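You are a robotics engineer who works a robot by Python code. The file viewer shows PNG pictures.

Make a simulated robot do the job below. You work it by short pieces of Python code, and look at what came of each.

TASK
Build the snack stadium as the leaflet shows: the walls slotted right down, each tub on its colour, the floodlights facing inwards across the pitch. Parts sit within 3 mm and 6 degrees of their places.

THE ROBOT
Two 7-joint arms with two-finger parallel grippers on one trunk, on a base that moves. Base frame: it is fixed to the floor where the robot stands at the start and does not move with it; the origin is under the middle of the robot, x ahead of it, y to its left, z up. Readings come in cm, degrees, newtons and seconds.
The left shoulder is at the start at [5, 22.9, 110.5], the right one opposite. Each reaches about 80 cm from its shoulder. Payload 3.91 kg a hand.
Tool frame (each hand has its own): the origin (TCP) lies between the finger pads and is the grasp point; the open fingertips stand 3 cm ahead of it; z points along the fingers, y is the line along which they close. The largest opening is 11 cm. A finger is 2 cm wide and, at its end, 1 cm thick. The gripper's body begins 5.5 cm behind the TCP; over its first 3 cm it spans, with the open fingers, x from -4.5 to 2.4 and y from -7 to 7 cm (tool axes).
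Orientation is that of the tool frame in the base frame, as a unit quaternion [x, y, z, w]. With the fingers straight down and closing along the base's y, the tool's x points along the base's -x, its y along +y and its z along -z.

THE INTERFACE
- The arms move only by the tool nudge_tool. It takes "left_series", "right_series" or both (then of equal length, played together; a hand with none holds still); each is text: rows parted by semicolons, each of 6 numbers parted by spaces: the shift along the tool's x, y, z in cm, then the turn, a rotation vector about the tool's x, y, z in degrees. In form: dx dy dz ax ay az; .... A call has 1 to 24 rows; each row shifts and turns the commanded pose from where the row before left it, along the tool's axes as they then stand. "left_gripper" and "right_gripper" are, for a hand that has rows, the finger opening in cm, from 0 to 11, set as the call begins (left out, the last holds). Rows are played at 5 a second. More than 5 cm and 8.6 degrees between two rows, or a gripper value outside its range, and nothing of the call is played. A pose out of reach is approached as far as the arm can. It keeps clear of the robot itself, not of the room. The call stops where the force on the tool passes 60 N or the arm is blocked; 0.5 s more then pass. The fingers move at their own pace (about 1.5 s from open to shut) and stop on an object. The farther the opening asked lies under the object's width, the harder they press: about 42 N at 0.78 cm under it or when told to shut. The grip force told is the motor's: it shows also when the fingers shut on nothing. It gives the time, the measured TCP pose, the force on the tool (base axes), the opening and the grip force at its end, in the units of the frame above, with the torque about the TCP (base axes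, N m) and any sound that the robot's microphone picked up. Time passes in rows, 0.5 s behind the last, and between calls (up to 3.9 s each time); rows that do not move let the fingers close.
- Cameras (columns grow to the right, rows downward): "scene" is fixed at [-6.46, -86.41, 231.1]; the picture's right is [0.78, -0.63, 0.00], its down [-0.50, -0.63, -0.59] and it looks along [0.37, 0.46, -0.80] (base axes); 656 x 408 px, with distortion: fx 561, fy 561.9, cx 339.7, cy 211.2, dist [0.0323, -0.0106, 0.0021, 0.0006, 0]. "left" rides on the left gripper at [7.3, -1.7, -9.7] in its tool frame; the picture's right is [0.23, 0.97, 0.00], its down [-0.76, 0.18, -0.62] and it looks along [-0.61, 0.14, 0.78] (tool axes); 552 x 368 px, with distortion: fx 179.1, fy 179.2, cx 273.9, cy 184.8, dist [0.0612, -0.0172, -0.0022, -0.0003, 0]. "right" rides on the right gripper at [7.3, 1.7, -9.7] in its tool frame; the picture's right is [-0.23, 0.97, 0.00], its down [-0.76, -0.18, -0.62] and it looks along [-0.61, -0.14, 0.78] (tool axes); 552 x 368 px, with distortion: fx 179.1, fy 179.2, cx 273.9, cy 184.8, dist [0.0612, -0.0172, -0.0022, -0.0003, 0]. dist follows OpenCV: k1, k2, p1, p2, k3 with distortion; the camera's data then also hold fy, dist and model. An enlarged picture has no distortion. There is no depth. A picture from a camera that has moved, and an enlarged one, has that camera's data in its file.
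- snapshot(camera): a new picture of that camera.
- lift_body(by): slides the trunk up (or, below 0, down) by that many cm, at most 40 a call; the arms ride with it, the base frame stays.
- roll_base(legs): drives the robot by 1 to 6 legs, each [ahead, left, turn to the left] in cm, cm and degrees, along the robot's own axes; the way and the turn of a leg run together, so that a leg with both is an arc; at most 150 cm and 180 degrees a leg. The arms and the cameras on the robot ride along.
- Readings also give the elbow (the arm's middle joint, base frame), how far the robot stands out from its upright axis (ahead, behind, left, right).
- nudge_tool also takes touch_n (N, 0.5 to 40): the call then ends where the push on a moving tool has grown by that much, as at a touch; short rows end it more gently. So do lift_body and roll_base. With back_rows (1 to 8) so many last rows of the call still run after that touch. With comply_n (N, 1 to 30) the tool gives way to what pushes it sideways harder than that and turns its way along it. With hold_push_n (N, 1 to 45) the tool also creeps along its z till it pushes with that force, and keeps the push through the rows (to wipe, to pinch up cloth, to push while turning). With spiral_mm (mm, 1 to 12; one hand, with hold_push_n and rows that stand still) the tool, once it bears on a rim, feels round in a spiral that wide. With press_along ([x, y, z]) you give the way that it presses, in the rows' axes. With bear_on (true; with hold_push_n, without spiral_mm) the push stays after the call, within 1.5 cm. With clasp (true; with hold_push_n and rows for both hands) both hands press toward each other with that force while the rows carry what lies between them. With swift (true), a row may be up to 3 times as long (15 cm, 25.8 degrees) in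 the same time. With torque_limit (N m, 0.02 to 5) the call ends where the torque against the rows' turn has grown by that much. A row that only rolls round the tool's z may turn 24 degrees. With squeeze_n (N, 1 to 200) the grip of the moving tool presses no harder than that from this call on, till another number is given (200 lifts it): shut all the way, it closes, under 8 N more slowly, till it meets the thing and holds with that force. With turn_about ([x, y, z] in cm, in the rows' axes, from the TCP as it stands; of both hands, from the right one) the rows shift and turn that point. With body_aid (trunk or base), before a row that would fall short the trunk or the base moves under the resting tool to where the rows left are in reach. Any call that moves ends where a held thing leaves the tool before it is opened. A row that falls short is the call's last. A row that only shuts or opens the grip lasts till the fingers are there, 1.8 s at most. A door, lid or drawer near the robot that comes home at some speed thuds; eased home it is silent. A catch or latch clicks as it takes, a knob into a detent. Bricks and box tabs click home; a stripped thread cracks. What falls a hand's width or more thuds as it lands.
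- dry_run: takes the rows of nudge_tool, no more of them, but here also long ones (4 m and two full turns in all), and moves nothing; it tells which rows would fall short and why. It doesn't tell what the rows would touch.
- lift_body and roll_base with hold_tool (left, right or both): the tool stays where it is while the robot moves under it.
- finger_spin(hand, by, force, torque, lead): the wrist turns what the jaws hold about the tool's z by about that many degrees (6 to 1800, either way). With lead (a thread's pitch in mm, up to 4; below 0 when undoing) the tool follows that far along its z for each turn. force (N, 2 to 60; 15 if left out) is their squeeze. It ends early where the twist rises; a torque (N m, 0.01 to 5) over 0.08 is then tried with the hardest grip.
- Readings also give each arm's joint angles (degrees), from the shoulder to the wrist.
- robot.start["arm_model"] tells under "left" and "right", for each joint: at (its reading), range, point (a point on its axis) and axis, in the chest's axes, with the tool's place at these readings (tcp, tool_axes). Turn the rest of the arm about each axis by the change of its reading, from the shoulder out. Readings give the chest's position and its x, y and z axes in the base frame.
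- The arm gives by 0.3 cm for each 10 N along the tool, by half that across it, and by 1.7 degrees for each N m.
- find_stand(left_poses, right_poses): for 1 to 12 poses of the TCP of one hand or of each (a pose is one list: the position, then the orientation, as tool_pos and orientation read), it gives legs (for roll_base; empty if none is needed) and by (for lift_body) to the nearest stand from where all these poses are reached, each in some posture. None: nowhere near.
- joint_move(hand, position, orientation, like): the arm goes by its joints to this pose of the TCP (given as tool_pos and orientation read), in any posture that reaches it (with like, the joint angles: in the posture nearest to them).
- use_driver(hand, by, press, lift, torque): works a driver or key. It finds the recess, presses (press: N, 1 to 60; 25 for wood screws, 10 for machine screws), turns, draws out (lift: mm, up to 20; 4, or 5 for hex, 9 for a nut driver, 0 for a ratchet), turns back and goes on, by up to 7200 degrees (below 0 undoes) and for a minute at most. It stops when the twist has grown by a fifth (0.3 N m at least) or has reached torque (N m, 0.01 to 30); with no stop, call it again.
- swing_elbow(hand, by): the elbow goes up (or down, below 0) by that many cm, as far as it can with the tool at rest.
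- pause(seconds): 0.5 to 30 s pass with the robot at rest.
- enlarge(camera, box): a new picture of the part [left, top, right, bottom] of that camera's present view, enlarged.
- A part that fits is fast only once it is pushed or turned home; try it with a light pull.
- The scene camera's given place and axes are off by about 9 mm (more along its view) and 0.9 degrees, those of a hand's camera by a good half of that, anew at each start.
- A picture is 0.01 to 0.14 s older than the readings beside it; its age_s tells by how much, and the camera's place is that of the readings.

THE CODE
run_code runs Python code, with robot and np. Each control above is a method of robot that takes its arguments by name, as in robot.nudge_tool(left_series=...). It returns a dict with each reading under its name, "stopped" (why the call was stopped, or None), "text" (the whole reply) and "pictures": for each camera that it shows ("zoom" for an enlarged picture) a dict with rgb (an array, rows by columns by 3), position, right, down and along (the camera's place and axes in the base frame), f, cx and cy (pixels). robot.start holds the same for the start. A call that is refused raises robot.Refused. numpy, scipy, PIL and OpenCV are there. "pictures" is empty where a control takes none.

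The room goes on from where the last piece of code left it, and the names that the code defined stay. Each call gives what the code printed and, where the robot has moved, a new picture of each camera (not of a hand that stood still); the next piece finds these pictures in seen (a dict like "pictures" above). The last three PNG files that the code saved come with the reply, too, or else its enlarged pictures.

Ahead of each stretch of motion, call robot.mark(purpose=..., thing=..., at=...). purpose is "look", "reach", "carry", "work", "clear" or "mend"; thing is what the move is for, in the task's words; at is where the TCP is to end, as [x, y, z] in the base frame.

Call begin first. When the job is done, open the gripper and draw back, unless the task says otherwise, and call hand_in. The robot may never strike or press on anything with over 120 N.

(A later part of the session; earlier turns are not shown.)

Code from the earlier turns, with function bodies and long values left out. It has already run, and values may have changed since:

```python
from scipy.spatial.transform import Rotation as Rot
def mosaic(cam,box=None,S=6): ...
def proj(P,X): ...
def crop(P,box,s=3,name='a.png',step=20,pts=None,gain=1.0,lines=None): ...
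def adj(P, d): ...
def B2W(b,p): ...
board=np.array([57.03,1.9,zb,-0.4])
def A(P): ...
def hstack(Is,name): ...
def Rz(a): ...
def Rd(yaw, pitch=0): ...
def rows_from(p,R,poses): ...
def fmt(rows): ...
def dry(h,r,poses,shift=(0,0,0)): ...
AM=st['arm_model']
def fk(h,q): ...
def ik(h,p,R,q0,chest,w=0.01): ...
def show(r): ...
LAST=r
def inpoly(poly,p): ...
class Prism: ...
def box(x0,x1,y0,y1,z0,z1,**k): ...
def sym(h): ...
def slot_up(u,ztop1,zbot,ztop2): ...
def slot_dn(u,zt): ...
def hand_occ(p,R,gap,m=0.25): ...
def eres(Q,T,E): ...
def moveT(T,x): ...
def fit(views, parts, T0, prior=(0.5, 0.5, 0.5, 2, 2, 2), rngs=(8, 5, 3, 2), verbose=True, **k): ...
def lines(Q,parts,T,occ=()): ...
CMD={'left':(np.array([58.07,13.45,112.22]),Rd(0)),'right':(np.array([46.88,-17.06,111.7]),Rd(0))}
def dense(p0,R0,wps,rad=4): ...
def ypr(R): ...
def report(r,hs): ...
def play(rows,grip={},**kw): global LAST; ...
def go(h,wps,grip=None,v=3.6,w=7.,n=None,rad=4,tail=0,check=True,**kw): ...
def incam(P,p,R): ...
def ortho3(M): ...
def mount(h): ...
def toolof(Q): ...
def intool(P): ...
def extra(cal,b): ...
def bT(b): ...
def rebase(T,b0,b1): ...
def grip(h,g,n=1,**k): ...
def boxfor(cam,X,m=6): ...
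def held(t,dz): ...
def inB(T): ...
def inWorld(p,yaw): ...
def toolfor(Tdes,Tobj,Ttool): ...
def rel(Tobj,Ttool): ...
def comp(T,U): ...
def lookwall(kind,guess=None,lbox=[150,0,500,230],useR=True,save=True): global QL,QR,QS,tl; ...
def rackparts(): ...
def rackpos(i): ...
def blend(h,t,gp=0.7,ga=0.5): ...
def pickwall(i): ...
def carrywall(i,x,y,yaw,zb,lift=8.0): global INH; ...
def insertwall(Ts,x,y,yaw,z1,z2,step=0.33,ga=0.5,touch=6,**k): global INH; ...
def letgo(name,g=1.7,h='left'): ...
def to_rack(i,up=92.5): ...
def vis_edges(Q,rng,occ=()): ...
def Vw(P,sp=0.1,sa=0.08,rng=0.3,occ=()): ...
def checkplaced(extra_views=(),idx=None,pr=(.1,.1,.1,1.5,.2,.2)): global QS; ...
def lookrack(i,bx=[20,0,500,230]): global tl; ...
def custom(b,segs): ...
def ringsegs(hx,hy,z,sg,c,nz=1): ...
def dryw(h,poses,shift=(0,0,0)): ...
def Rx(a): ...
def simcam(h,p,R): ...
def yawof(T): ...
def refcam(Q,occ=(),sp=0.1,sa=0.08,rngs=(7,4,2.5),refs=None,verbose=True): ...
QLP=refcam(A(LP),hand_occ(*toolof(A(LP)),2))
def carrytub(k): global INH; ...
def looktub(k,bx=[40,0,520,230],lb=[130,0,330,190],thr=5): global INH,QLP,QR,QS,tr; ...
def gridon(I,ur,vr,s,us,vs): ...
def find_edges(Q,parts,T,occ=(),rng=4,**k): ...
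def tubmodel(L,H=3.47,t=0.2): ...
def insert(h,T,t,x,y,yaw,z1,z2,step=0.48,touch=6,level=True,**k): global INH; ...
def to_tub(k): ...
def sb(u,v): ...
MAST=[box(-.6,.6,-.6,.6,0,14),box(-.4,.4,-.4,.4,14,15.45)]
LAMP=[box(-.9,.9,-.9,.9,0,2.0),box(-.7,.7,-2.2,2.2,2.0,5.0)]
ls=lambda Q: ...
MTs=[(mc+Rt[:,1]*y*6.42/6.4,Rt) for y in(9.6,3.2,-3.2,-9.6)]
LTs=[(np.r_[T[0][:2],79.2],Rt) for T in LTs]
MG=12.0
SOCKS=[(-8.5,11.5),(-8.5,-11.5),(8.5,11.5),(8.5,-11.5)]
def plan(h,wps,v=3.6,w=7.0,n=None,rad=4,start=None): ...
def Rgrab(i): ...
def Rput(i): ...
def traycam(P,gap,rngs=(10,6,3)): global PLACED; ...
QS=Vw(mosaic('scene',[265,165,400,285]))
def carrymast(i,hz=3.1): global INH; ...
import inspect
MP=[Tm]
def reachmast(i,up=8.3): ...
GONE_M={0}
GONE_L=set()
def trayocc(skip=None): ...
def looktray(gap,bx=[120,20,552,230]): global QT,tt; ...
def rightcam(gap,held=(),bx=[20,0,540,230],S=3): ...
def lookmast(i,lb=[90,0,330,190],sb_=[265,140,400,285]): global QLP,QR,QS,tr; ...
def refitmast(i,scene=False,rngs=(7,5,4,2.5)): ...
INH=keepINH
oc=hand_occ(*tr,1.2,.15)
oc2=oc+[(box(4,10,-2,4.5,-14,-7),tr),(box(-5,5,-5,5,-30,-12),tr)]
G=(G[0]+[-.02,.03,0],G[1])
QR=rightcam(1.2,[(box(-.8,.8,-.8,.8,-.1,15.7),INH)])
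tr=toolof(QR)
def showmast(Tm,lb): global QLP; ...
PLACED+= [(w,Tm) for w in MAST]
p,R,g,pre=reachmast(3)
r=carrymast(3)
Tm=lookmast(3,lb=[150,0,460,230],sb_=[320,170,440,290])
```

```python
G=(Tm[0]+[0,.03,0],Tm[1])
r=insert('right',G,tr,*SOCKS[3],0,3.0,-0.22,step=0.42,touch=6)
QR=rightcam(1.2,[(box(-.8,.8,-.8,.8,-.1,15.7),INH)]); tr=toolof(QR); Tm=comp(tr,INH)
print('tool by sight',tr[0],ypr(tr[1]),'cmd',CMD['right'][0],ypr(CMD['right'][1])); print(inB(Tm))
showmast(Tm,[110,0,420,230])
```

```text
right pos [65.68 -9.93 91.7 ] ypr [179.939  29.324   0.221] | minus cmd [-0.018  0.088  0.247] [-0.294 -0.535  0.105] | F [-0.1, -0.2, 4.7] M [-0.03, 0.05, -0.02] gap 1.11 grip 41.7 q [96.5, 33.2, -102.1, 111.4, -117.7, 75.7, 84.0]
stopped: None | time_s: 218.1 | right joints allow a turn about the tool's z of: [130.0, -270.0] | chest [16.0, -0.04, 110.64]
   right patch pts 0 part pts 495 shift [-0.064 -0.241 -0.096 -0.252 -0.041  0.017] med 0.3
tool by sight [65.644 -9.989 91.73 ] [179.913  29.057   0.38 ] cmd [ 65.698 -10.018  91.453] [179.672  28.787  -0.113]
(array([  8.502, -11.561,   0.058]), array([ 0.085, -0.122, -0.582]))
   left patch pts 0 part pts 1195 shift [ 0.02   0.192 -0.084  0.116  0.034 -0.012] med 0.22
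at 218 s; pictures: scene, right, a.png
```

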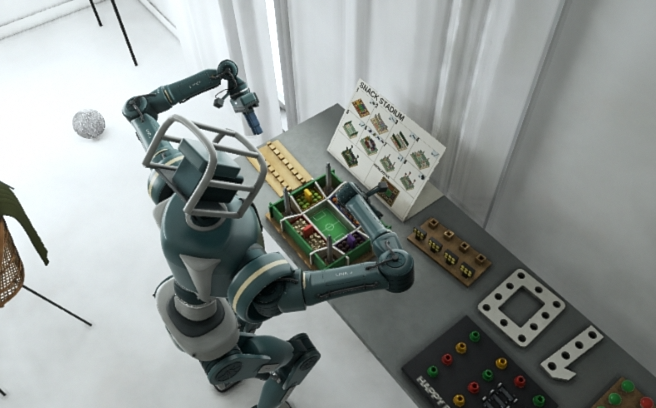

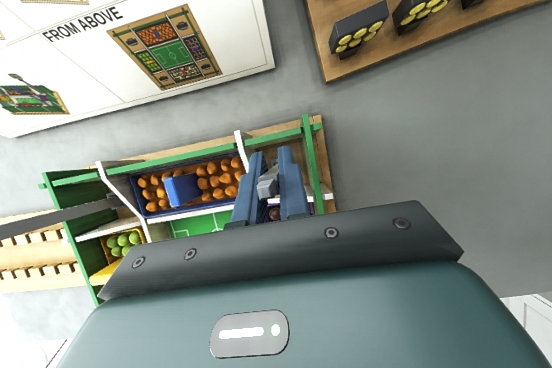

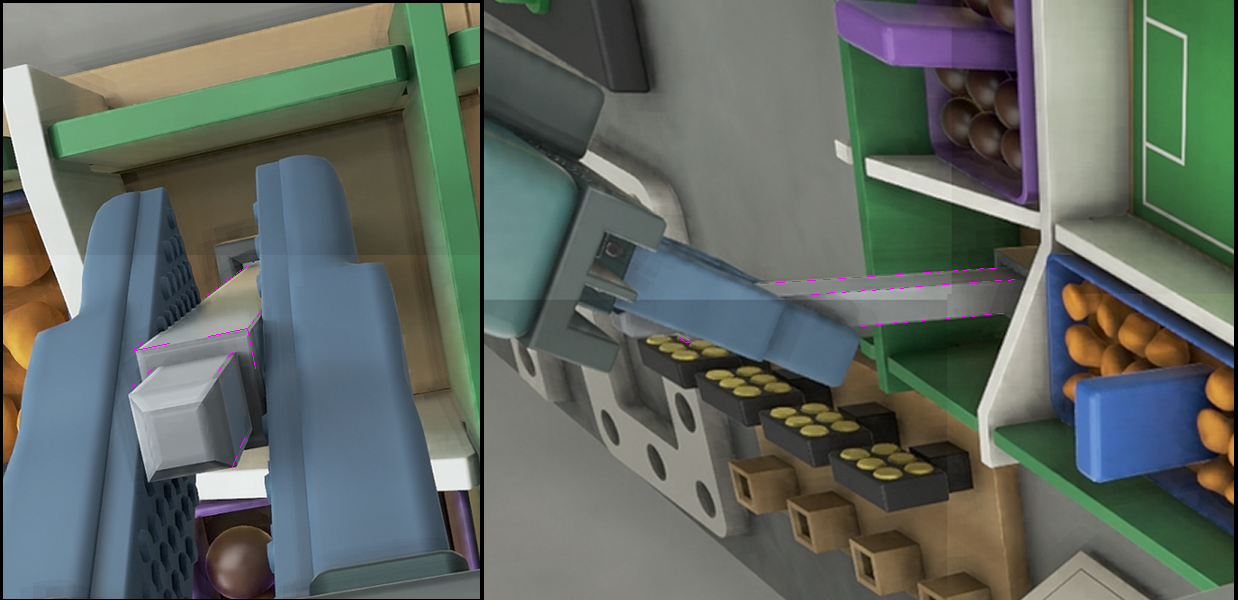

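```python
P=mosaic('right',[120,0,240,100],S=9); crop(P,[0,0,1080,900],1,'a.png',step=0,gain=1.3)
P=mosaic('right',[300,0,552,90],S=5); crop(P,[0,0,1260,450],1,'b.png',step=0,gain=1.5)
for w in LAMP: print(w.poly,w.y0,w.y1)
for w in MAST: print(w.poly,w.y0,w.y1)
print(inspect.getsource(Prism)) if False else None
print([ (T[0],ypr(T[1])) for T in LTs])
```

```text
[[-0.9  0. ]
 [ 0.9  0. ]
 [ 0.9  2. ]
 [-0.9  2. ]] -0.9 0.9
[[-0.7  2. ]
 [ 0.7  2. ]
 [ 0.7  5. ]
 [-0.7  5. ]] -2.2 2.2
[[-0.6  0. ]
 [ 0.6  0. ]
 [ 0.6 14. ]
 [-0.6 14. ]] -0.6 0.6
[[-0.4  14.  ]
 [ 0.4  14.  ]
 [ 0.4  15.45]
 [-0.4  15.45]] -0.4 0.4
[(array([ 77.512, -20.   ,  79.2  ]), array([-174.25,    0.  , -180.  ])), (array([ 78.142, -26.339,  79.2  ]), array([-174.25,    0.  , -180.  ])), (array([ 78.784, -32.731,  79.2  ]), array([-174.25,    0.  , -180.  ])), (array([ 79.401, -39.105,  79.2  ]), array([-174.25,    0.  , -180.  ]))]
at 218 s; pictures: a.png, b.png
```

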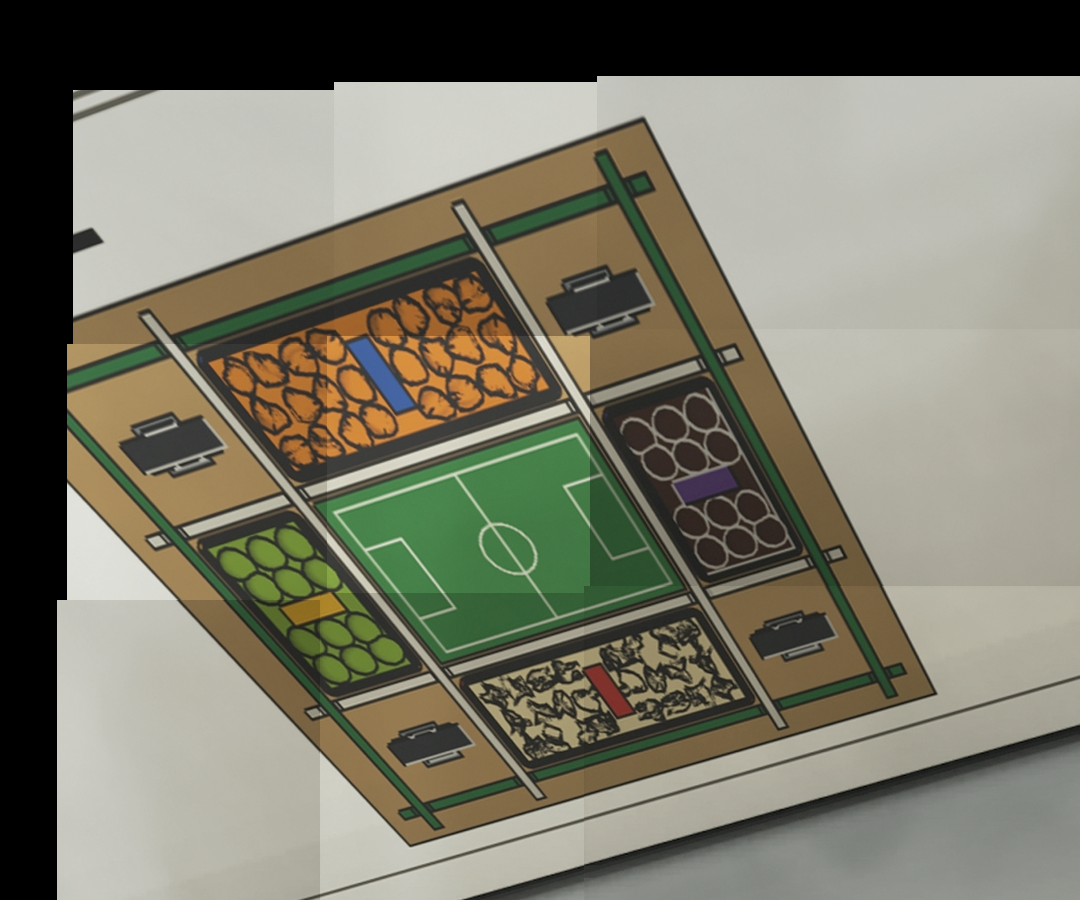

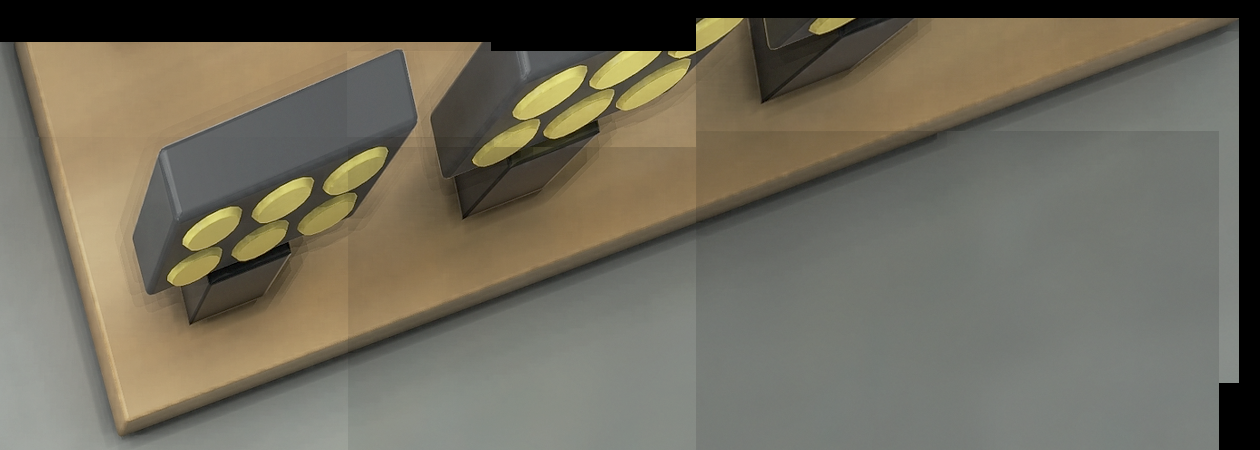

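```python
Q6=adj(A(mosaic('right',[235,120,315,220],S=6)),QR['dd'])
def ontool(Q,uv,t,x=1.0):
    d=Q['along']+Q['right']*(uv[0]-Q['cx'])/Q['f']+Q['down']*(uv[1]-Q['cy'])/Q['f']
    o=(Q['position']-t[0])@t[1]; d=d@t[1]; s=(x-o[0])/d[0]; return o+s*d
for uv in [(283,157),(325,162),(357,265),(385,265),(257,168),(410,450),(135,190),(100,210),(75,318),(35,333)]: print(uv,ontool(Q6,uv,tr))
```

```text
(283, 157) [1.    0.995 2.957]
(325, 162) [1.    1.532 2.565]
(357, 265) [1.    1.705 0.031]
(385, 265) [ 1.     2.004 -0.081]
(257, 168) [1.    0.639 2.809]
(410, 450) [ 1.     1.879 -3.054]
(135, 190) [ 1.    -1.048  2.946]
(100, 210) [ 1.    -1.51   2.597]
(75, 318) [ 1.    -1.577  0.123]
(35, 333) [ 1.    -2.044 -0.019]
at 218 s; pictures: 1430_zoom.png, 1431_zoom.png, 1432_zoom.png
```

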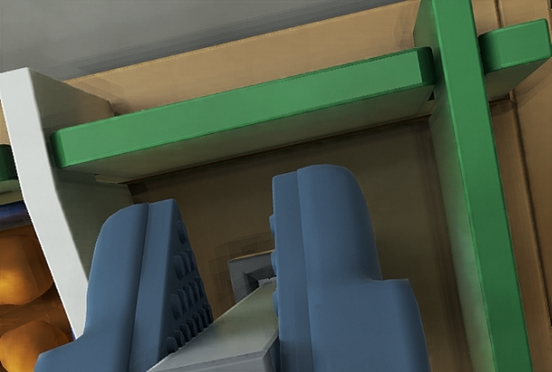

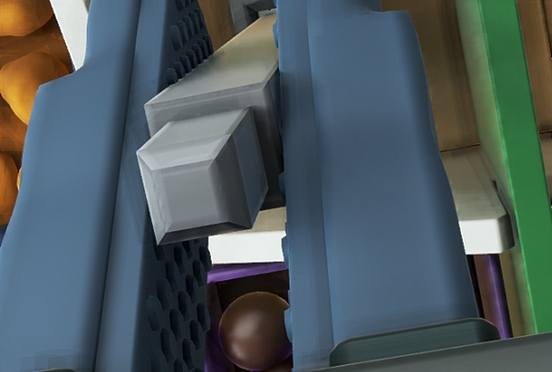

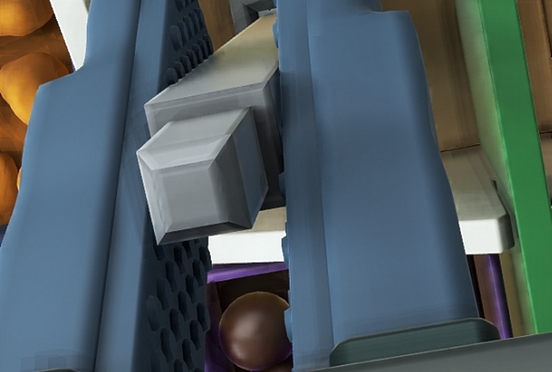

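```python
ch=np.array(LAST['chest position']); q0=np.array(LAST['right_joint angles']); print(ch,q0,AM['right']['range'])
def lampgrip(T,R): return T[0]+T[1]@[0,0,3.8]-1.75*R[:,2]
for i in range(4):
    for pt in (0,4,8,12,16,20):
        R=Rd(5.75-180,-pt); p=lampgrip(LTs[i],R)
        q,e=ik('right',p,R,np.array([88,30,-89,50,-95,80,15.]),ch); q2,e2=ik('right',p+[0,0,15],R,q,ch)
        s=B2W(board,[*SOCKS[i],14]); R2=Rd(board[3]-(0 if i<2 else 180),-pt); p2=lampgrip((s,np.eye(3)),R2)
        q3,e3=ik('right',p2,R2,np.array([97,0,-96,100,-100,90,-80. if i<2 else 80]),ch)
        print(i,pt,np.round(q),round(e,2),'|up',np.round(q2[[3,5]]),round(e2,2),'|put',np.round(q3),round(e3,2))
```

```text
[ 16.    -0.04 110.64] [  96.5   33.2 -102.1  111.4 -117.7   75.7   84. ] [[-66.0, 170.0], [-23.0, 147.0], [-147.0, 147.0], [2.0, 144.0], [-164.0, 164.0], [-115.0, 115.0], [-172.0, 172.0]]
0 0 [ 83.  22. -90.  50. -93.  84.  23.] 0.0 |up [49. 98.] 0.0 |put [ 98.  -8. -83.  89. -82.  96. -81.] 0.01
0 4 [ 83.  25. -91.  57. -95.  80.  26.] 0.01 |up [56. 95.] 0.0 |put [ 96.  -8. -82.  87. -80.  97. -83.] 0.01
0 8 [ 83.  28. -91.  63. -98.  76.  30.] 0.01 |up [62. 92.] 0.0 |put [ 95.  -8. -82.  84. -78.  98. -85.] 0.01
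0 12 [  83.   31.  -91.   68. -101.   73.   33.] 0.01 |up [68. 88.] 0.0 |put [ 94.  -8. -81.  82. -76.  99. -87.] 0.01
0 16 [  82.   33.  -91.   73. -105.   70.   37.] 0.02 |up [73. 85.] 0.01 |put [ 92.  -9. -80.  79. -73. 100. -89.] 0.01
0 20 [  81.   35.  -90.   77. -109.   67.   40.] 0.02 |up [78. 83.] 0.01 |put [ 91.  -9. -79.  76. -71. 102. -91.] 0.02
1 0 [ 83.  26. -90.  46. -92.  84.  15.] 0.0 |up [45. 98.] 0.0 |put [100.  36. -84. 125. -77.  95. -90.] 0.01
1 4 [ 83.  30. -90.  54. -94.  80.  18.] 0.0 |up [53. 95.] 0.0 |put [ 98.  36. -84. 123. -74.  96. -92.] 0.01
1 8 [ 83.  33. -90.  60. -96.  76.  22.] 0.01 |up [59. 91.] 0.0 |put [ 97.  36. -83. 120. -71.  97. -93.] 0.01
1 12 [ 82.  36. -90.  65. -99.  72.  25.] 0.01 |up [65. 88.] 0.0 |put [ 96.  35. -83. 117. -69.  99. -95.] 0.01
1 16 [  82.   39.  -90.   70. -102.   68.   28.] 0.02 |up [71. 84.] 0.01 |put [ 95.  35. -82. 114. -66. 100. -97.] 0.01
1 20 [  81.   41.  -90.   75. -105.   65.   31.] 0.02 |up [75. 81.] 0.01 |put [ 93.  34. -82. 111. -64. 101. -98.] 0.01
2 0 [ 83.  28. -89.  38. -92.  84.   4.] 0.02 |up [37. 99.] 0.0 |put [ 97. -16. -85.  45. -87.  97.  62.] 0.05
2 4 [ 83.  33. -89.  46. -93.  79.   8.] 0.0 |up [46. 95.] 0.0 |put [ 98. -14. -86.  51. -89.  95.  66.] 0.04
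2 8 [ 82.  37. -89.  53. -94.  75.  12.] 0.0 |up [53. 91.] 0.0 |put [ 98. -13. -87.  56. -91.  92.  69.] 0.03
2 12 [ 82.  40. -89.  59. -96.  71.  15.] 0.01 |up [59. 87.] 0.0 |put [ 99. -11. -88.  61. -94.  90.  72.] 0.02
2 16 [ 81.  43. -89.  65. -98.  67.  17.] 0.01 |up [65. 84.] 0.01 |put [100. -10. -90.  65. -96.  89.  76.] 0.02
2 20 [  80.   46.  -89.   69. -101.   63.   20.] 0.02 |up [70. 80.] 0.01 |put [100.  -9. -91.  69. -99.  87.  79.] 0.02
3 0 [ 83.  24. -87.  18. -92.  84. -12.] 0.11 |up [12. 98.] 0.05 |put [ 98.  27. -87.  87. -84.  97.  61.] 0.01
3 4 [ 82.  32. -88.  33. -92.  80.  -5.] 0.03 |up [32. 95.] 0.01 |put [ 98.  28. -88.  91. -86.  94.  63.] 0.01
3 8 [ 82.  37. -88.  42. -92.  75.  -1.] 0.01 |up [42. 91.] 0.0 |put [ 99.  29. -89.  94. -89.  92.  66.] 0.01
3 12 [ 81.  41. -88.  49. -93.  71.   3.] 0.01 |up [49. 87.] 0.0 |put [100.  31. -89.  98. -92.  90.  68.] 0.01
3 16 [ 81.  45. -88.  56. -95.  67.   6.] 0.01 |up [56. 83.] 0.01 |put [100.  32. -90. 102. -96.  88.  71.] 0.01
3 20 [ 80.  48. -88.  61. -96.  62.   8.] 0.01 |up [61. 79.] 0.01 |put [101.  33. -91. 105. -99.  86.  73.] 0.01
at 218 s; pictures: none, as the robot has not moved
```

```python
LPITCH=[0,0,5,11]
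def RL(i): return Rd(5.75-180,-LPITCH[i])
def RLput(i): return Rd(board[3]-(0 if i<2 else 180),-LPITCH[i])
letgo('floodlight mast',5.2,'right')
MP.append(Tm); PLACED+= [(w,Tm) for w in MAST]
p,R=CMD['right']; g=lampgrip(LTs[0],RL(0)); print(g)
robot.mark(purpose='reach',thing='floodlight lamp',at=g.tolist())
r=go('right',[(p+[0,0,9.3],R,3.2),(g+[0,0,13],RL(0),5),(g+[0,0,4.2],RL(0))],v=3.0)
looktray(5.2,[120,20,552,230])
```

```text
right pos [65.66 -9.92 91.7 ] ypr [179.939  29.324   0.221] | minus cmd [-0.038  0.098  0.247] [-0.294 -0.535  0.105] | F [-0.4, -0.4, 0.4] M [-0.02, 0.0, 0.0] gap 5.15 grip 0.1 q [96.5, 33.2, -102.0, 111.5, -117.8, 75.8, 84.1]
stopped: None | time_s: 219.5 | right joints allow a turn about the tool's z of: [130.0, -270.0] | chest [16.04, -0.04, 110.62]
[ 77.512 -20.     84.75 ]
right pos [ 77.54 -20.06  89.02] ypr [-174.269    0.452    0.137] | minus cmd [ 0.028 -0.06   0.07 ] [-0.091 -0.463 -0.019] | F [-0.9, 0.3, 0.1] M [0.01, 0.01, 0.01] gap 5.15 grip 0.1 q [89.8, 22.9, -95.5, 53.0, -87.2, 85.1, 24.3]
stopped: None | time_s: 222.5 | right joints allow a turn about the tool's z of: [150.0, -190.0] | chest [16.04, -0.04, 110.62]
   right patch pts 0 part pts 242 shift [ 0.075  0.003 -0.031  0.104  0.119  0.051] med 0.91
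tool by sight [ 77.471 -20.04   89.175] [-174.21     0.554    0.381] cmd [ 77.512 -20.     88.95 ] [-174.25    0.      0.  ]
at 223 s; pictures: scene, right, a.png
```

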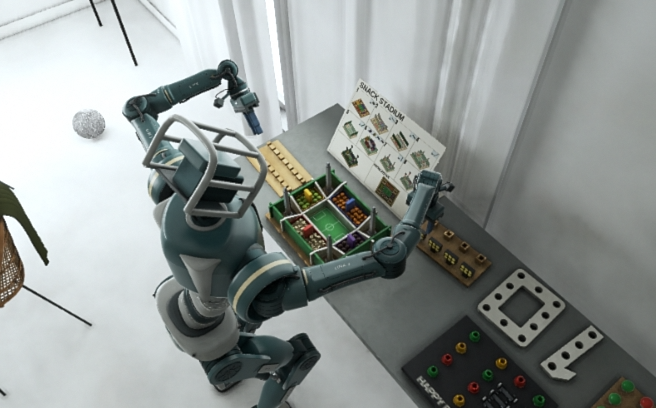

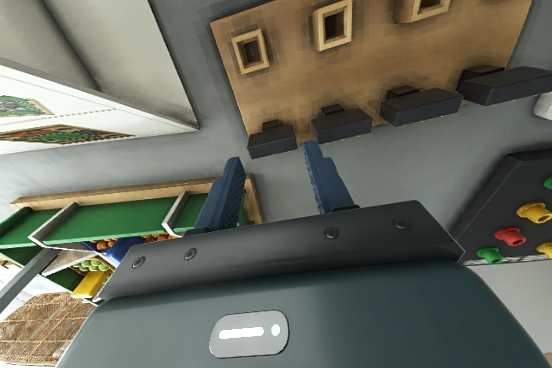

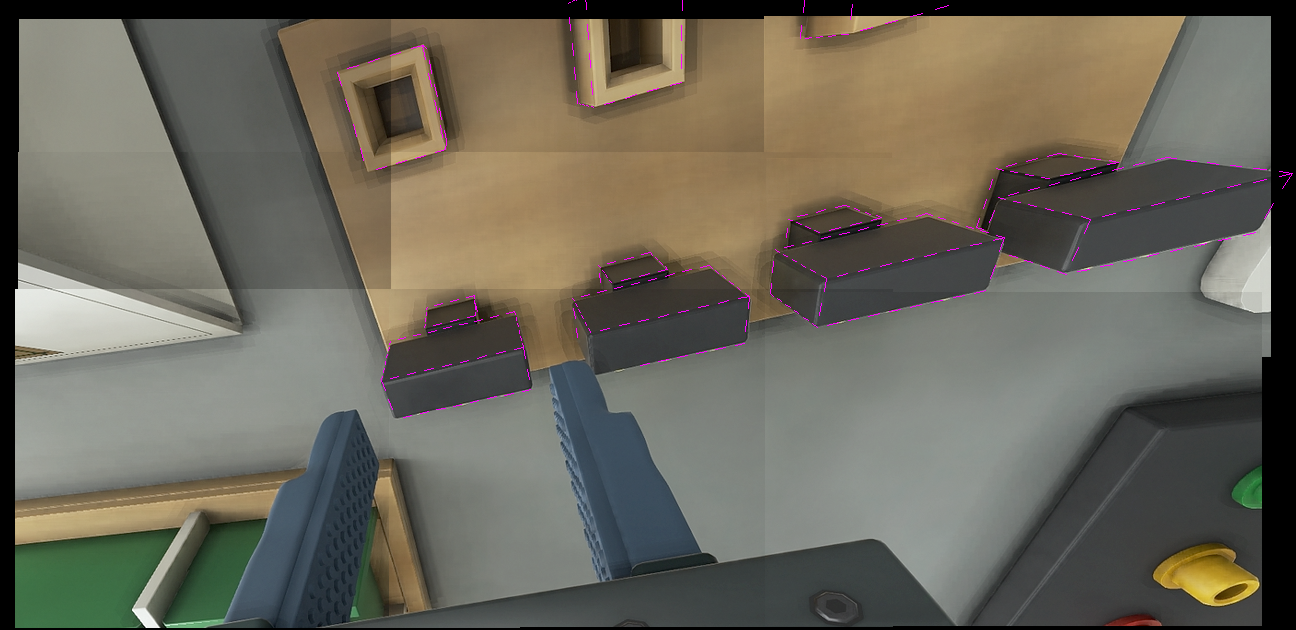

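```python
BASEPL=[o for o in PLACED if not any(o[0] is w for w in MAST)]
print(len(BASEPL),len(PLACED))
def measuremasts(which=range(4),lb=[60,0,470,260],show=True,occ=()):
    global QLP,QS,PLACED
    P=A(mosaic('left',lb,S=5)); QLP=refcam(P,hand_occ(*toolof(P),2)+list(occ),refs=BASEPL[1:])
    QS=Vw(mosaic('scene',[265,140,410,290]))
    out={}
    for i in which:
        s=inWorld([*SOCKS[i],0],0); oth=BASEPL+[(w,T) for j,T in enumerate(MP) if j!=i for w in MAST]+list(occ)
        T=fit([(QLP,oth+hand_occ(*toolof(QLP),2)),(QS,oth)],MAST,s,prior=(.02,.02,.02,1,1,1),rngs=(8,5,3,2.5),step=.25,thr=3,verbose=True)
        top=inB((T[0]+T[1]@[0,0,15],T[1])); print(i,'foot',inB(T)[0]-[*SOCKS[i],0],'peg',top[0]-[*SOCKS[i],15],'ypr',top[1]); out[i]=T
    if show:
        Is=[]
        for Q in (QLP,QS):
            L=[]
            for i,T in out.items(): L+=lines(Q,MAST,T,BASEPL)
            h,w=Q['rgb'].shape[:2]; Is.append(crop(Q,[0,0,w,h],900/h,None,step=0,gain=1.2,lines=L))
        Is[0].save('a.png'); Is[1].save('b.png')
    return out
MM=measuremasts()
```

```text
33 41
   left patch pts 0 part pts 998 shift [ 0.031  0.168 -0.085  0.106  0.001  0.009] med 0.18
 fit p [48.894 13.086 79.697] ypr [-0.82   0.118  0.037] sd [0.005 0.022 0.012 0.116 0.028 0.193] n [152, 156] med [0.22, 0.3]
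0 foot [ 0.041 -0.028 -0.003] peg [ 0.072 -0.038 -0.003] ypr [-0.372  0.118  0.037]
 fit p [48.729 -9.883 79.699] ypr [-0.516  0.089  0.066] sd [0.007 0.014 0.011 0.08  0.037 0.234] n [150, 158] med [0.21, 0.16]
1 foot [ 0.055  0.002 -0.001] peg [ 0.078 -0.015 -0.001] ypr [-0.067  0.089  0.066]
 fit p [65.814 13.007 79.675] ypr [-0.772 -0.015  0.241] sd [0.01  0.013 0.013 0.076 0.056 0.354] n [144, 154] med [0.31, 0.25]
2 foot [-0.039  0.025 -0.025] peg [-0.043 -0.038 -0.025] ypr [-0.324 -0.015  0.241]
 fit p [ 65.664 -10.055  79.663] ypr [-1.461  0.078  0.051] sd [0.007 0.014 0.016 0.076 0.044 0.318] n [154, 154] med [0.14, 0.29]
3 foot [-0.009 -0.037 -0.037] peg [ 0.011 -0.051 -0.037] ypr [-1.013  0.078  0.051]
at 223 s; pictures: a.png, b.png
```

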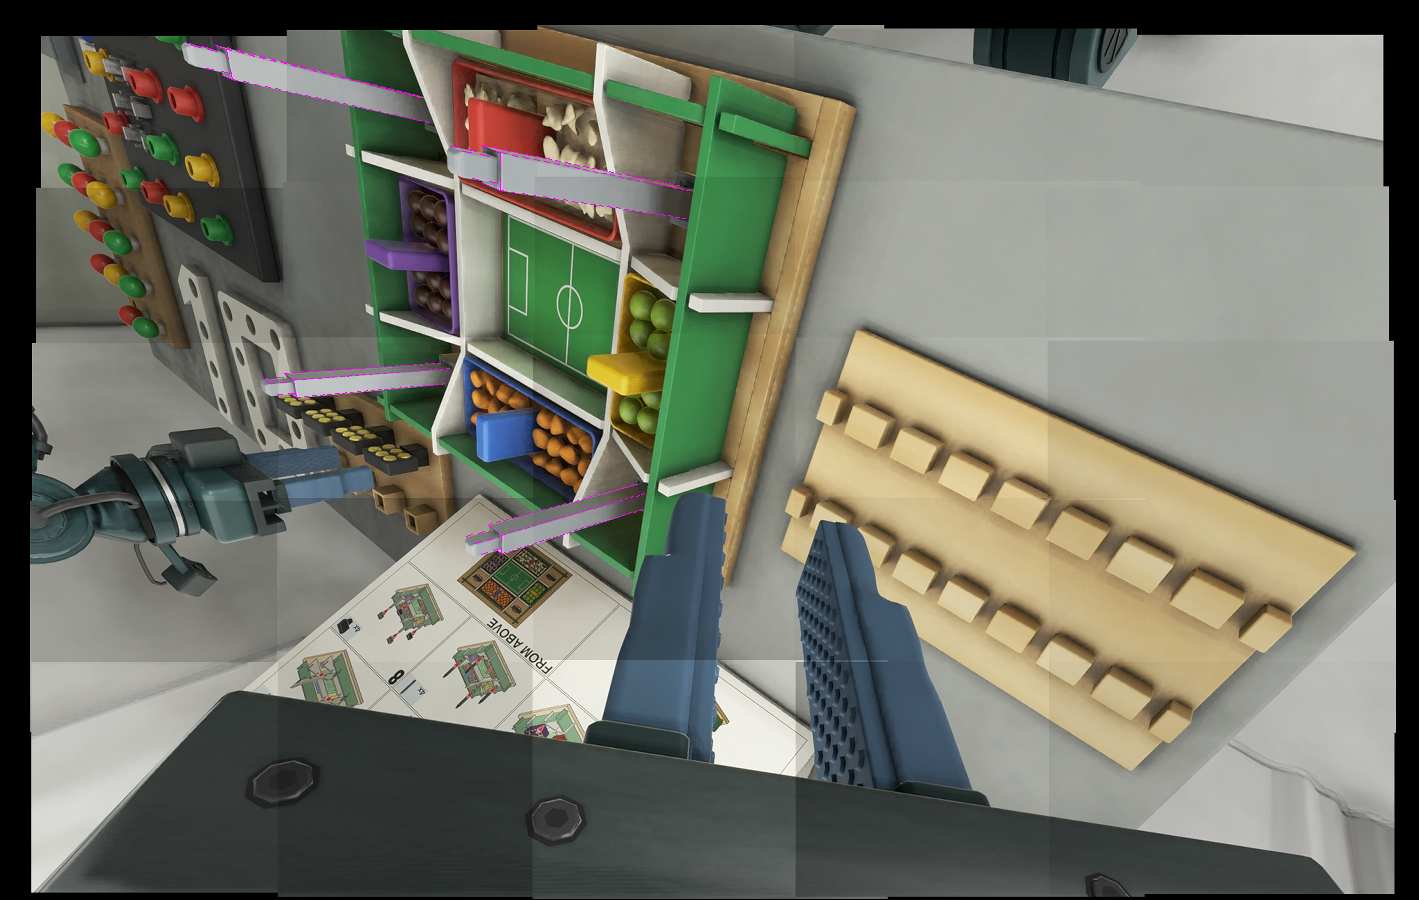

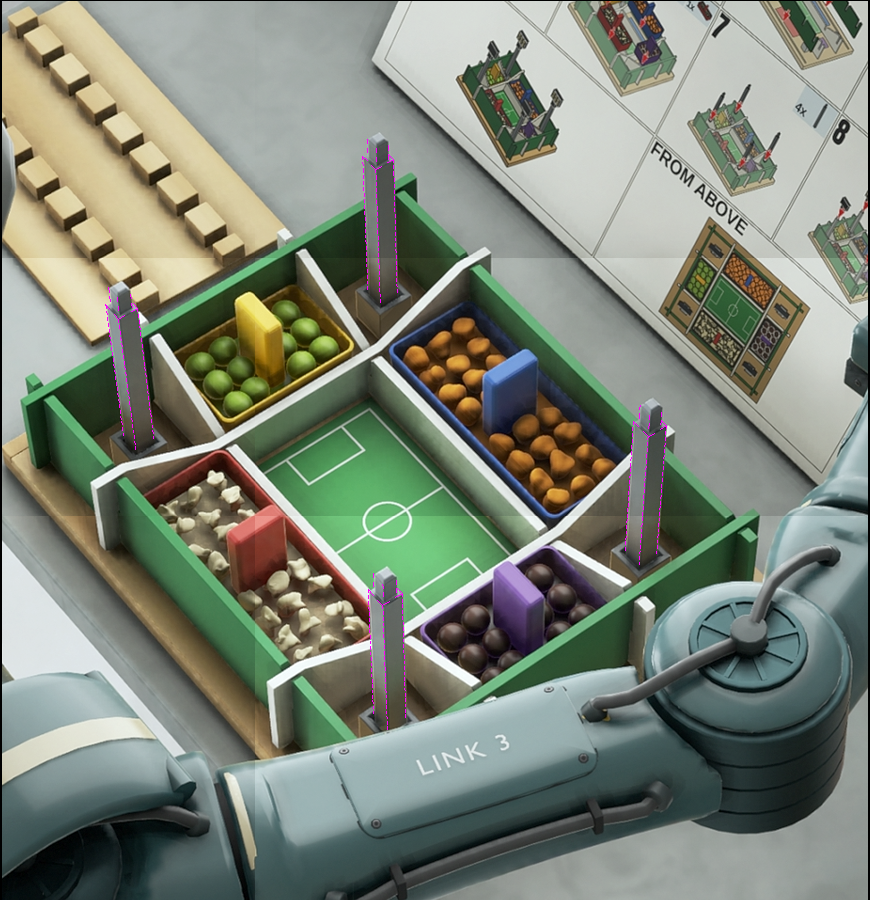

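```python
MP=[MM[i] for i in range(4)]; PLACED=BASEPL+[(w,T) for T in MP for w in MAST]
blend('right',tt)
r=go('right',[(lampgrip(LTs[0],RL(0)),RL(0))],v=1.6,touch_n=8)
r=grip('right',0)
looktray(4.3,[120,0,552,230])
```

```text
right pos [ 77.51 -19.93  84.75] ypr [-174.268    0.446    0.252] | minus cmd [-0.002  0.07   0.   ] [-0.206 -0.469 -0.019] | F [0.3, 0.7, -0.2] M [0.01, 0.0, 0.02] gap 5.15 grip 0.0 q [85.6, 21.9, -96.4, 51.0, -88.5, 80.8, 23.6]
stopped: None | time_s: 224.8 | right joints allow a turn about the tool's z of: [150.0, -190.0] | chest [16.04, -0.05, 110.62]
right pos [ 77.46 -19.9   84.76] ypr [-174.269    0.343    0.017] | minus cmd [-0.052  0.1    0.01 ] [ 0.017 -0.343 -0.019] | F [0.3, -0.6, 0.2] M [0.0, 0.01, -0.04] gap 4.45 grip 41.3 q [85.6, 21.8, -96.3, 50.8, -88.3, 81.1, 23.3]
stopped: None | time_s: 225.7 | right joints allow a turn about the tool's z of: [150.0, -190.0] | chest [16.04, -0.04, 110.62]
   right patch pts 0 part pts 173 shift [-0.     0.012 -0.047 -0.008  0.117 -0.111] med 0.69
tool by sight [ 77.461 -20.014  84.661] [-174.147    0.169    0.049] cmd [ 77.512 -20.     84.75 ] [-174.25    0.      0.  ]
at 226 s; pictures: scene, right, a.png
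```

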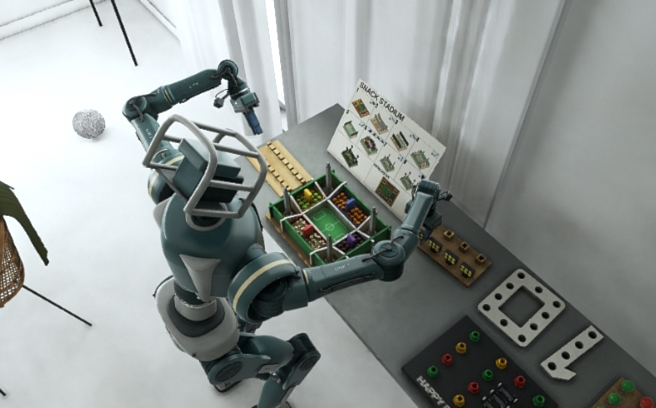

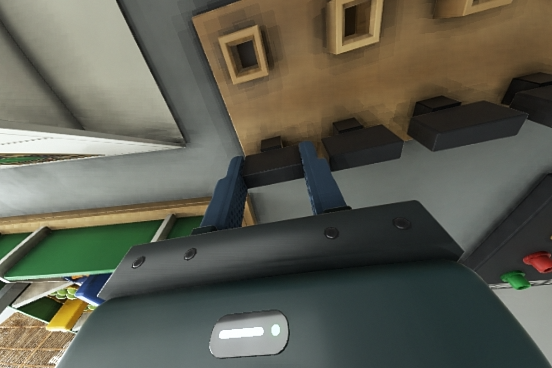

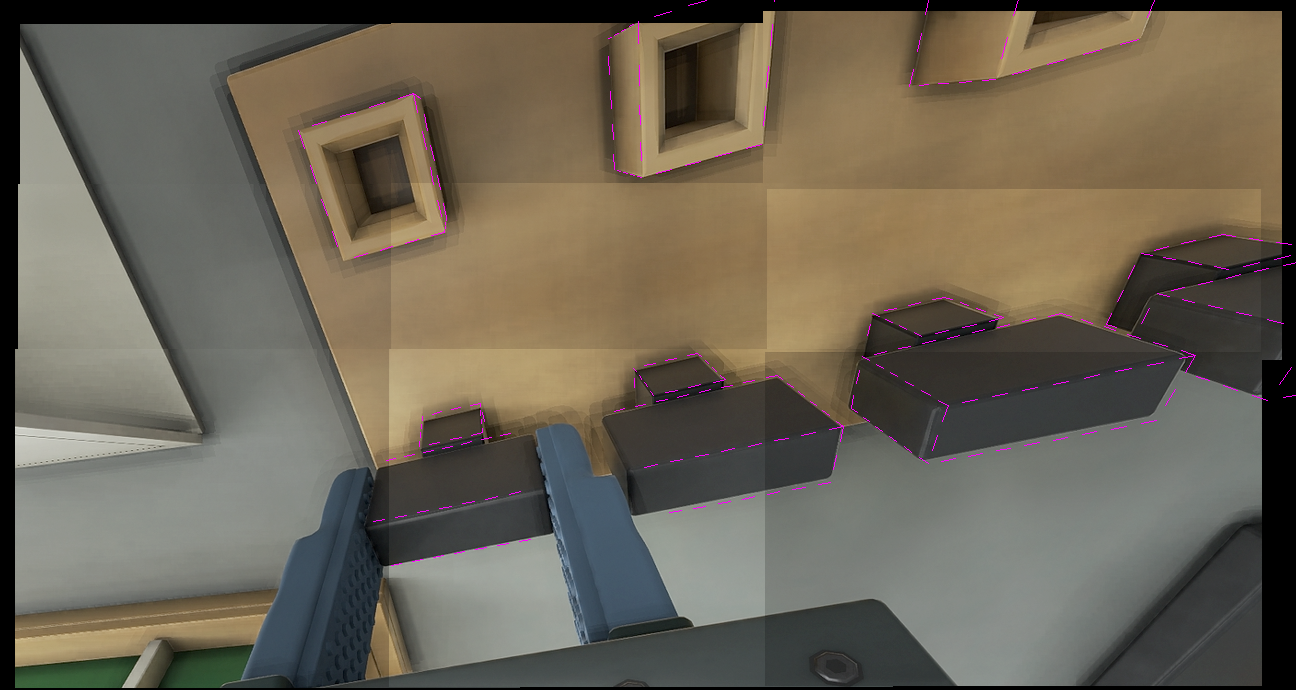

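```python
def turnrows(wps,R0,R1,k0,k1,n=24,v=3.3):
    # position path with ease; the turn (about base z, the J7-friendly way) runs from row k0 to row k1
    p0=CMD['right'][0]; _,poses=plan('right',[(w[0],R0)+tuple(w[1:]) for w in wps],v=v,n=n,start=(p0,R0))
    w=Rot.from_matrix(R1@R0.T).as_rotvec(); m=k1-k0+1; s=np.ones(m); s[0]=s[-1]=.75; f=np.r_[np.zeros(k0-1),np.cumsum(s)/s.sum(),np.ones(n-k1)]
    poses=[(p,Rot.from_rotvec(w*a).as_matrix()@R0) for (p,_),a in zip(poses,f)]
    rows=rows_from(*CMD['right'],poses); print('turn',np.degrees(w),'max row',np.linalg.norm(rows[:,:3],axis=1).max(),np.linalg.norm(rows[:,3:],axis=1).max())
    return rows,poses
def pegtop(i): return MP[i][0]+MP[i][1]@[0,0,15.6]
def clearance(poses,low,skip=()):
    for j in range(4):
        if j in skip: continue
        t=pegtop(j); d=[(np.linalg.norm(p[:2]-t[:2]),p[2]-low-t[2]) for p,_ in poses]
        print(j,[(round(a,1),round(b,1)) for a,b in d if a<7])
INH=rel(LTs[0],CMD['right']); p,R=CMD['right']
hov=pegtop(0)+[0,0,0.8+5.55]
rows,poses=turnrows([(np.r_[p[:2],103.8],8),(np.r_[hov[:2],103.8],2),(hov,)],R,RLput(0),4,24)
print(np.array([q for q,_ in poses]).round(1)); clearance(poses,5.55)
print(robot.dry_run(right_series=fmt(rows))['text'])
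```

```text
turn [  0.      0.    173.802] max row 2.85973220632712 8.478124440472136
[[ 77.5 -20.   85.6]
 [ 77.5 -20.   87.5]
 [ 77.5 -20.   90.4]
 [ 77.5 -20.   93.2]
 [ 77.5 -20.   96.1]
 [ 77.3 -19.7  98.9]
 [ 76.4 -18.7 101.4]
 [ 74.9 -17.  103.1]
 [ 73.1 -14.9 103.7]
 [ 71.2 -12.7 103.8]
 [ 69.4 -10.6 103.8]
 [ 67.5  -8.4 103.8]
 [ 65.6  -6.3 103.8]
 [ 63.8  -4.1 103.8]
 [ 61.9  -1.9 103.8]
 [ 60.    0.2 103.8]
 [ 58.2   2.4 103.8]
 [ 56.3   4.6 103.8]
 [ 54.4   6.7 103.8]
 [ 52.5   8.9 103.8]
 [ 50.7  11.1 103.8]
 [ 49.2  12.8 103.4]
 [ 48.9  13.1 102.1]
 [ 48.9  13.1 101.6]]
0 [(np.float64(5.5), np.float64(3.0)), (np.float64(2.7), np.float64(3.0)), (np.float64(0.4), np.float64(2.6)), (np.float64(0.0), np.float64(1.3)), (np.float64(0.0), np.float64(0.8))]
1 []
2 []
3 [(np.float64(6.2), np.float64(3.0)), (np.float64(3.7), np.float64(3.0)), (np.float64(2.5), np.float64(3.0)), (np.float64(3.8), np.float64(3.0)), (np.float64(6.3), np.float64(3.0))]
every row is in reach
at 226 s; pictures: scene
```

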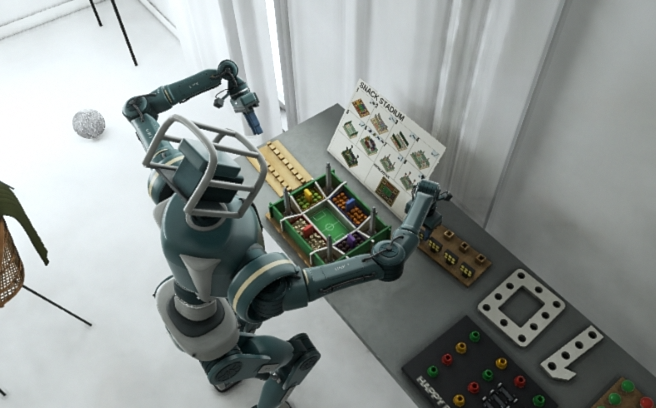

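```python
robot.mark(purpose='carry',thing='floodlight lamp',at=(hov-[0,0,2.4]).tolist())
r=play({'right':rows}); GONE_L.add(0)
LAMP=[box(-.9,.9,-.9,.9,0,2),box(-.7,.7,-2.25,2.25,2,5)] if False else LAMP
def looklamp(i,bx=[20,0,540,230],lb=[60,0,400,230]):
    global QR,tr,QLP,QS,Q6,oc,oc2
    held=[(box(-1,1,-2.4,2.4,-.1,5.1),INH)]
    QR=rightcam(4.45,held,bx); tr=toolof(QR); g=comp(tr,INH)
    print('tool by sight',tr[0],ypr(tr[1]),'cmd',CMD['right'][0],ypr(CMD['right'][1]))
    oc=hand_occ(*tr,4.55,0); oc2=oc+[(box(4,10,-2,4.5,-14,-7),tr),(box(-5,5,-5,5,-30,-12),tr)]
    Q6=adj(A(mosaic('right',[225,90,325,200],S=6)),QR['dd'])
    P=A(mosaic('left',lb,S=5)); QLP=refcam(P,hand_occ(*toolof(P),2)+oc2+[(held[0][0],g)],refs=BASEPL[1:])
    QS=Vw(mosaic('scene',[265,130,410,280]))
    showlamp(i,g); return g
def showlamp(i,T):
    print('lamp in mast frame',rel(T,MP[i])[0],Rot.from_matrix(rel(T,MP[i])[1]).as_euler('ZYX',degrees=True))
    Is=[]
    for Q,o,hw in ((Q6,oc,300),(QLP,oc2,170),(QS,oc2,110)):
        c=proj(Q,np.array([T[0]+[0,0,0.5]]))[0]
        L=lines(Q,LAMP,T,o+PLACED)+lines(Q,MAST,MP[i],o+BASEPL+[(w,T) for w in LAMP])
        Is.append(crop(Q,[c[0]-hw,c[1]-hw,c[0]+hw,c[1]+hw],300/hw,None,step=0,gain=1.6,lines=L))
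    hstack(Is,'a.png')
g=looklamp(0)
```

```text
right pos [ 49.07  13.22 101.42] ypr [-0.344 -0.229  0.115] | minus cmd [ 0.144  0.145 -0.227] [ 0.114 -0.23   0.105] | F [0.4, -0.2, 0.0] M [-0.02, -0.03, 0.02] gap 4.45 grip 42.1 q [100.8, -8.3, -81.5, 87.9, -79.8, 97.1, -82.1]
stopped: None | time_s: 230.9 | right joints allow a turn about the tool's z of: [280.0, -90.0] | chest [16.1, 0.03, 110.45]
   right patch pts 0 part pts 1094 shift [-0.025  0.162 -0.107  0.1   -0.034  0.036] med 0.22
tool by sight [ 48.925  13.273 101.528] [-0.299 -0.204  0.069] cmd [ 48.926  13.075 101.647] [-0.448 -0.    -0.   ]
   left patch pts 0 part pts 892 shift [ 0.03   0.151 -0.075  0.092 -0.007  0.009] med 0.19
lamp in mast frame [ 0.014  0.205 16.282] [-179.478    0.321   -0.031]
at 231 s; pictures: scene, right, a.png
```

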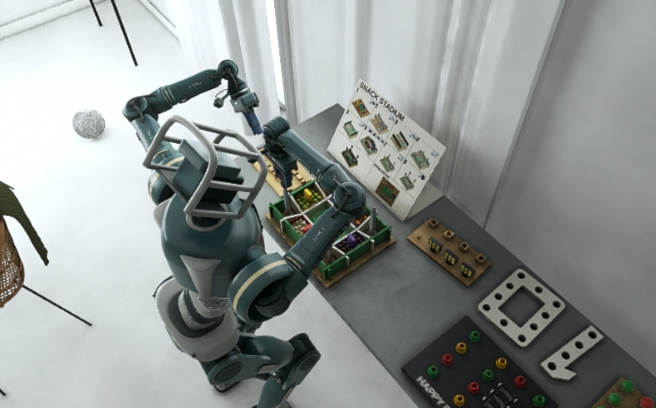

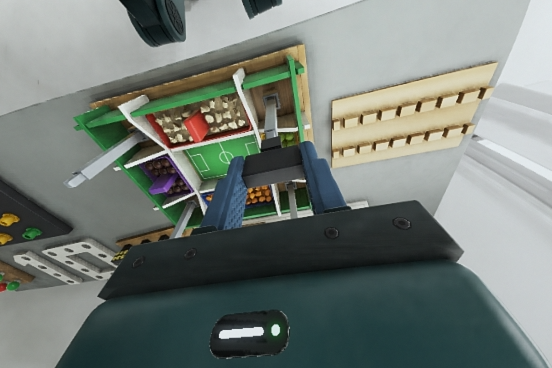

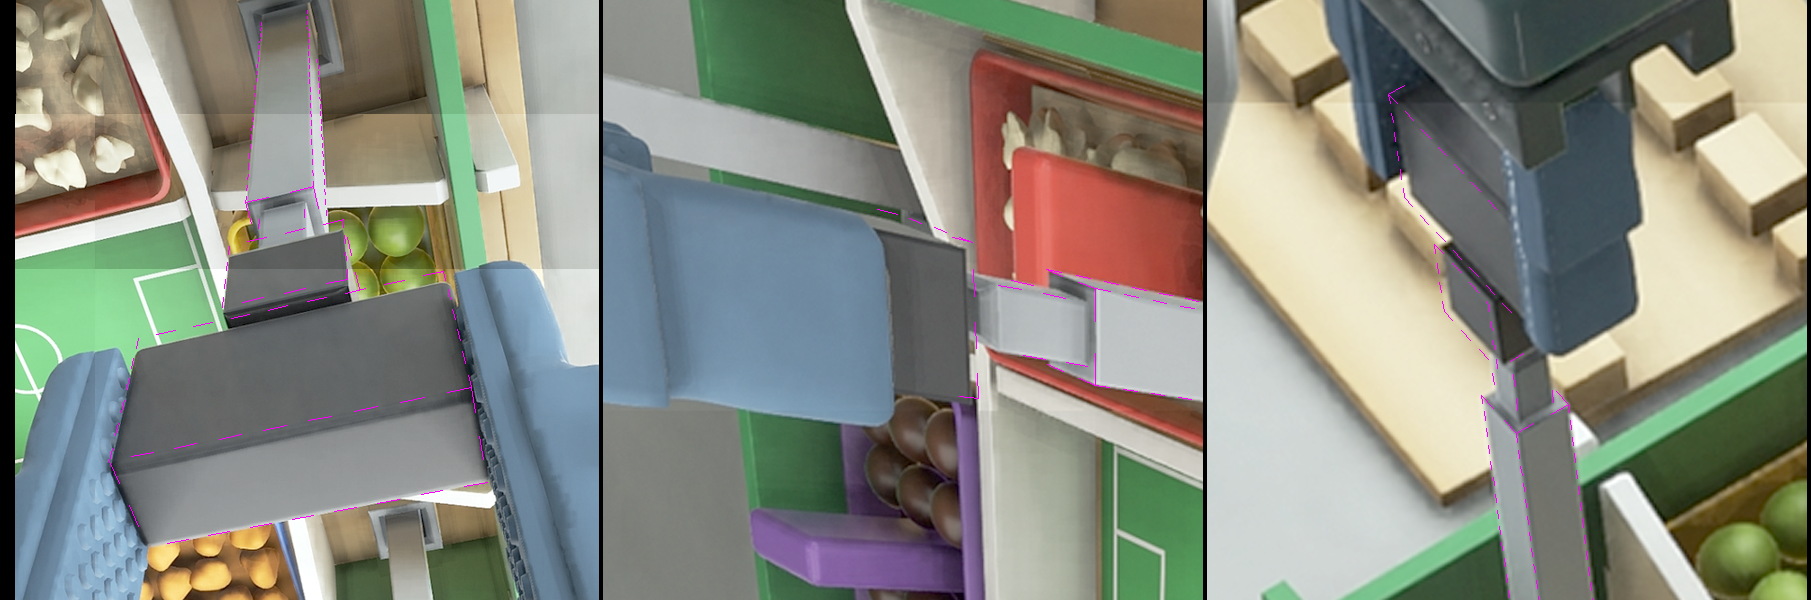

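```python
def fitlamp(i,g,parts=None,views='rls',rngs=(14,9,5,3)):
    parts=parts or LAMP[:1]; hd=lambda T:[(box(-.7,.7,-2.25,2.25,2,5),T)] if len(parts)==1 else []
    V=[v for k,v in zip('rls',[(Q6,oc+hd(g)),(QLP,oc2+hd(g)),(QS,oc2+hd(g))]) if k in views]
    T=fit(V,parts,g,prior=(.15,.05,.15,.1,.5,.1),rngs=rngs,step=.15,thr=3); return T
T1=fitlamp(0,g); T2=fitlamp(0,g,LAMP)
print('in hand',rel(T1,tr)[0],rel(T2,tr)[0],INH[0]); print(rel(T2,MP[0])[0])
showlamp(0,T1)
```

```text
fit p [49.045 13.251 96.086] ypr [179.718   1.808   0.437] sd [0.006 0.004 0.009 0.245 0.181 0.095] n [47, 22, 45] med [0.16, 0.42, 0.4]
 fit p [49.054 13.23  95.98 ] ypr [178.844   0.79    0.76 ] sd [0.005 0.004 0.008 0.068 0.082 0.145] n [140, 25, 111] med [0.82, 0.6, 0.4]
in hand [-0.101 -0.028  5.443] [-0.109 -0.05   5.549] [-0.   -0.    5.55]
[ 0.124  0.157 16.283]
lamp in mast frame [ 0.114  0.178 16.39 ] [-179.46     1.925    0.475]
at 231 s; pictures: a.png
```

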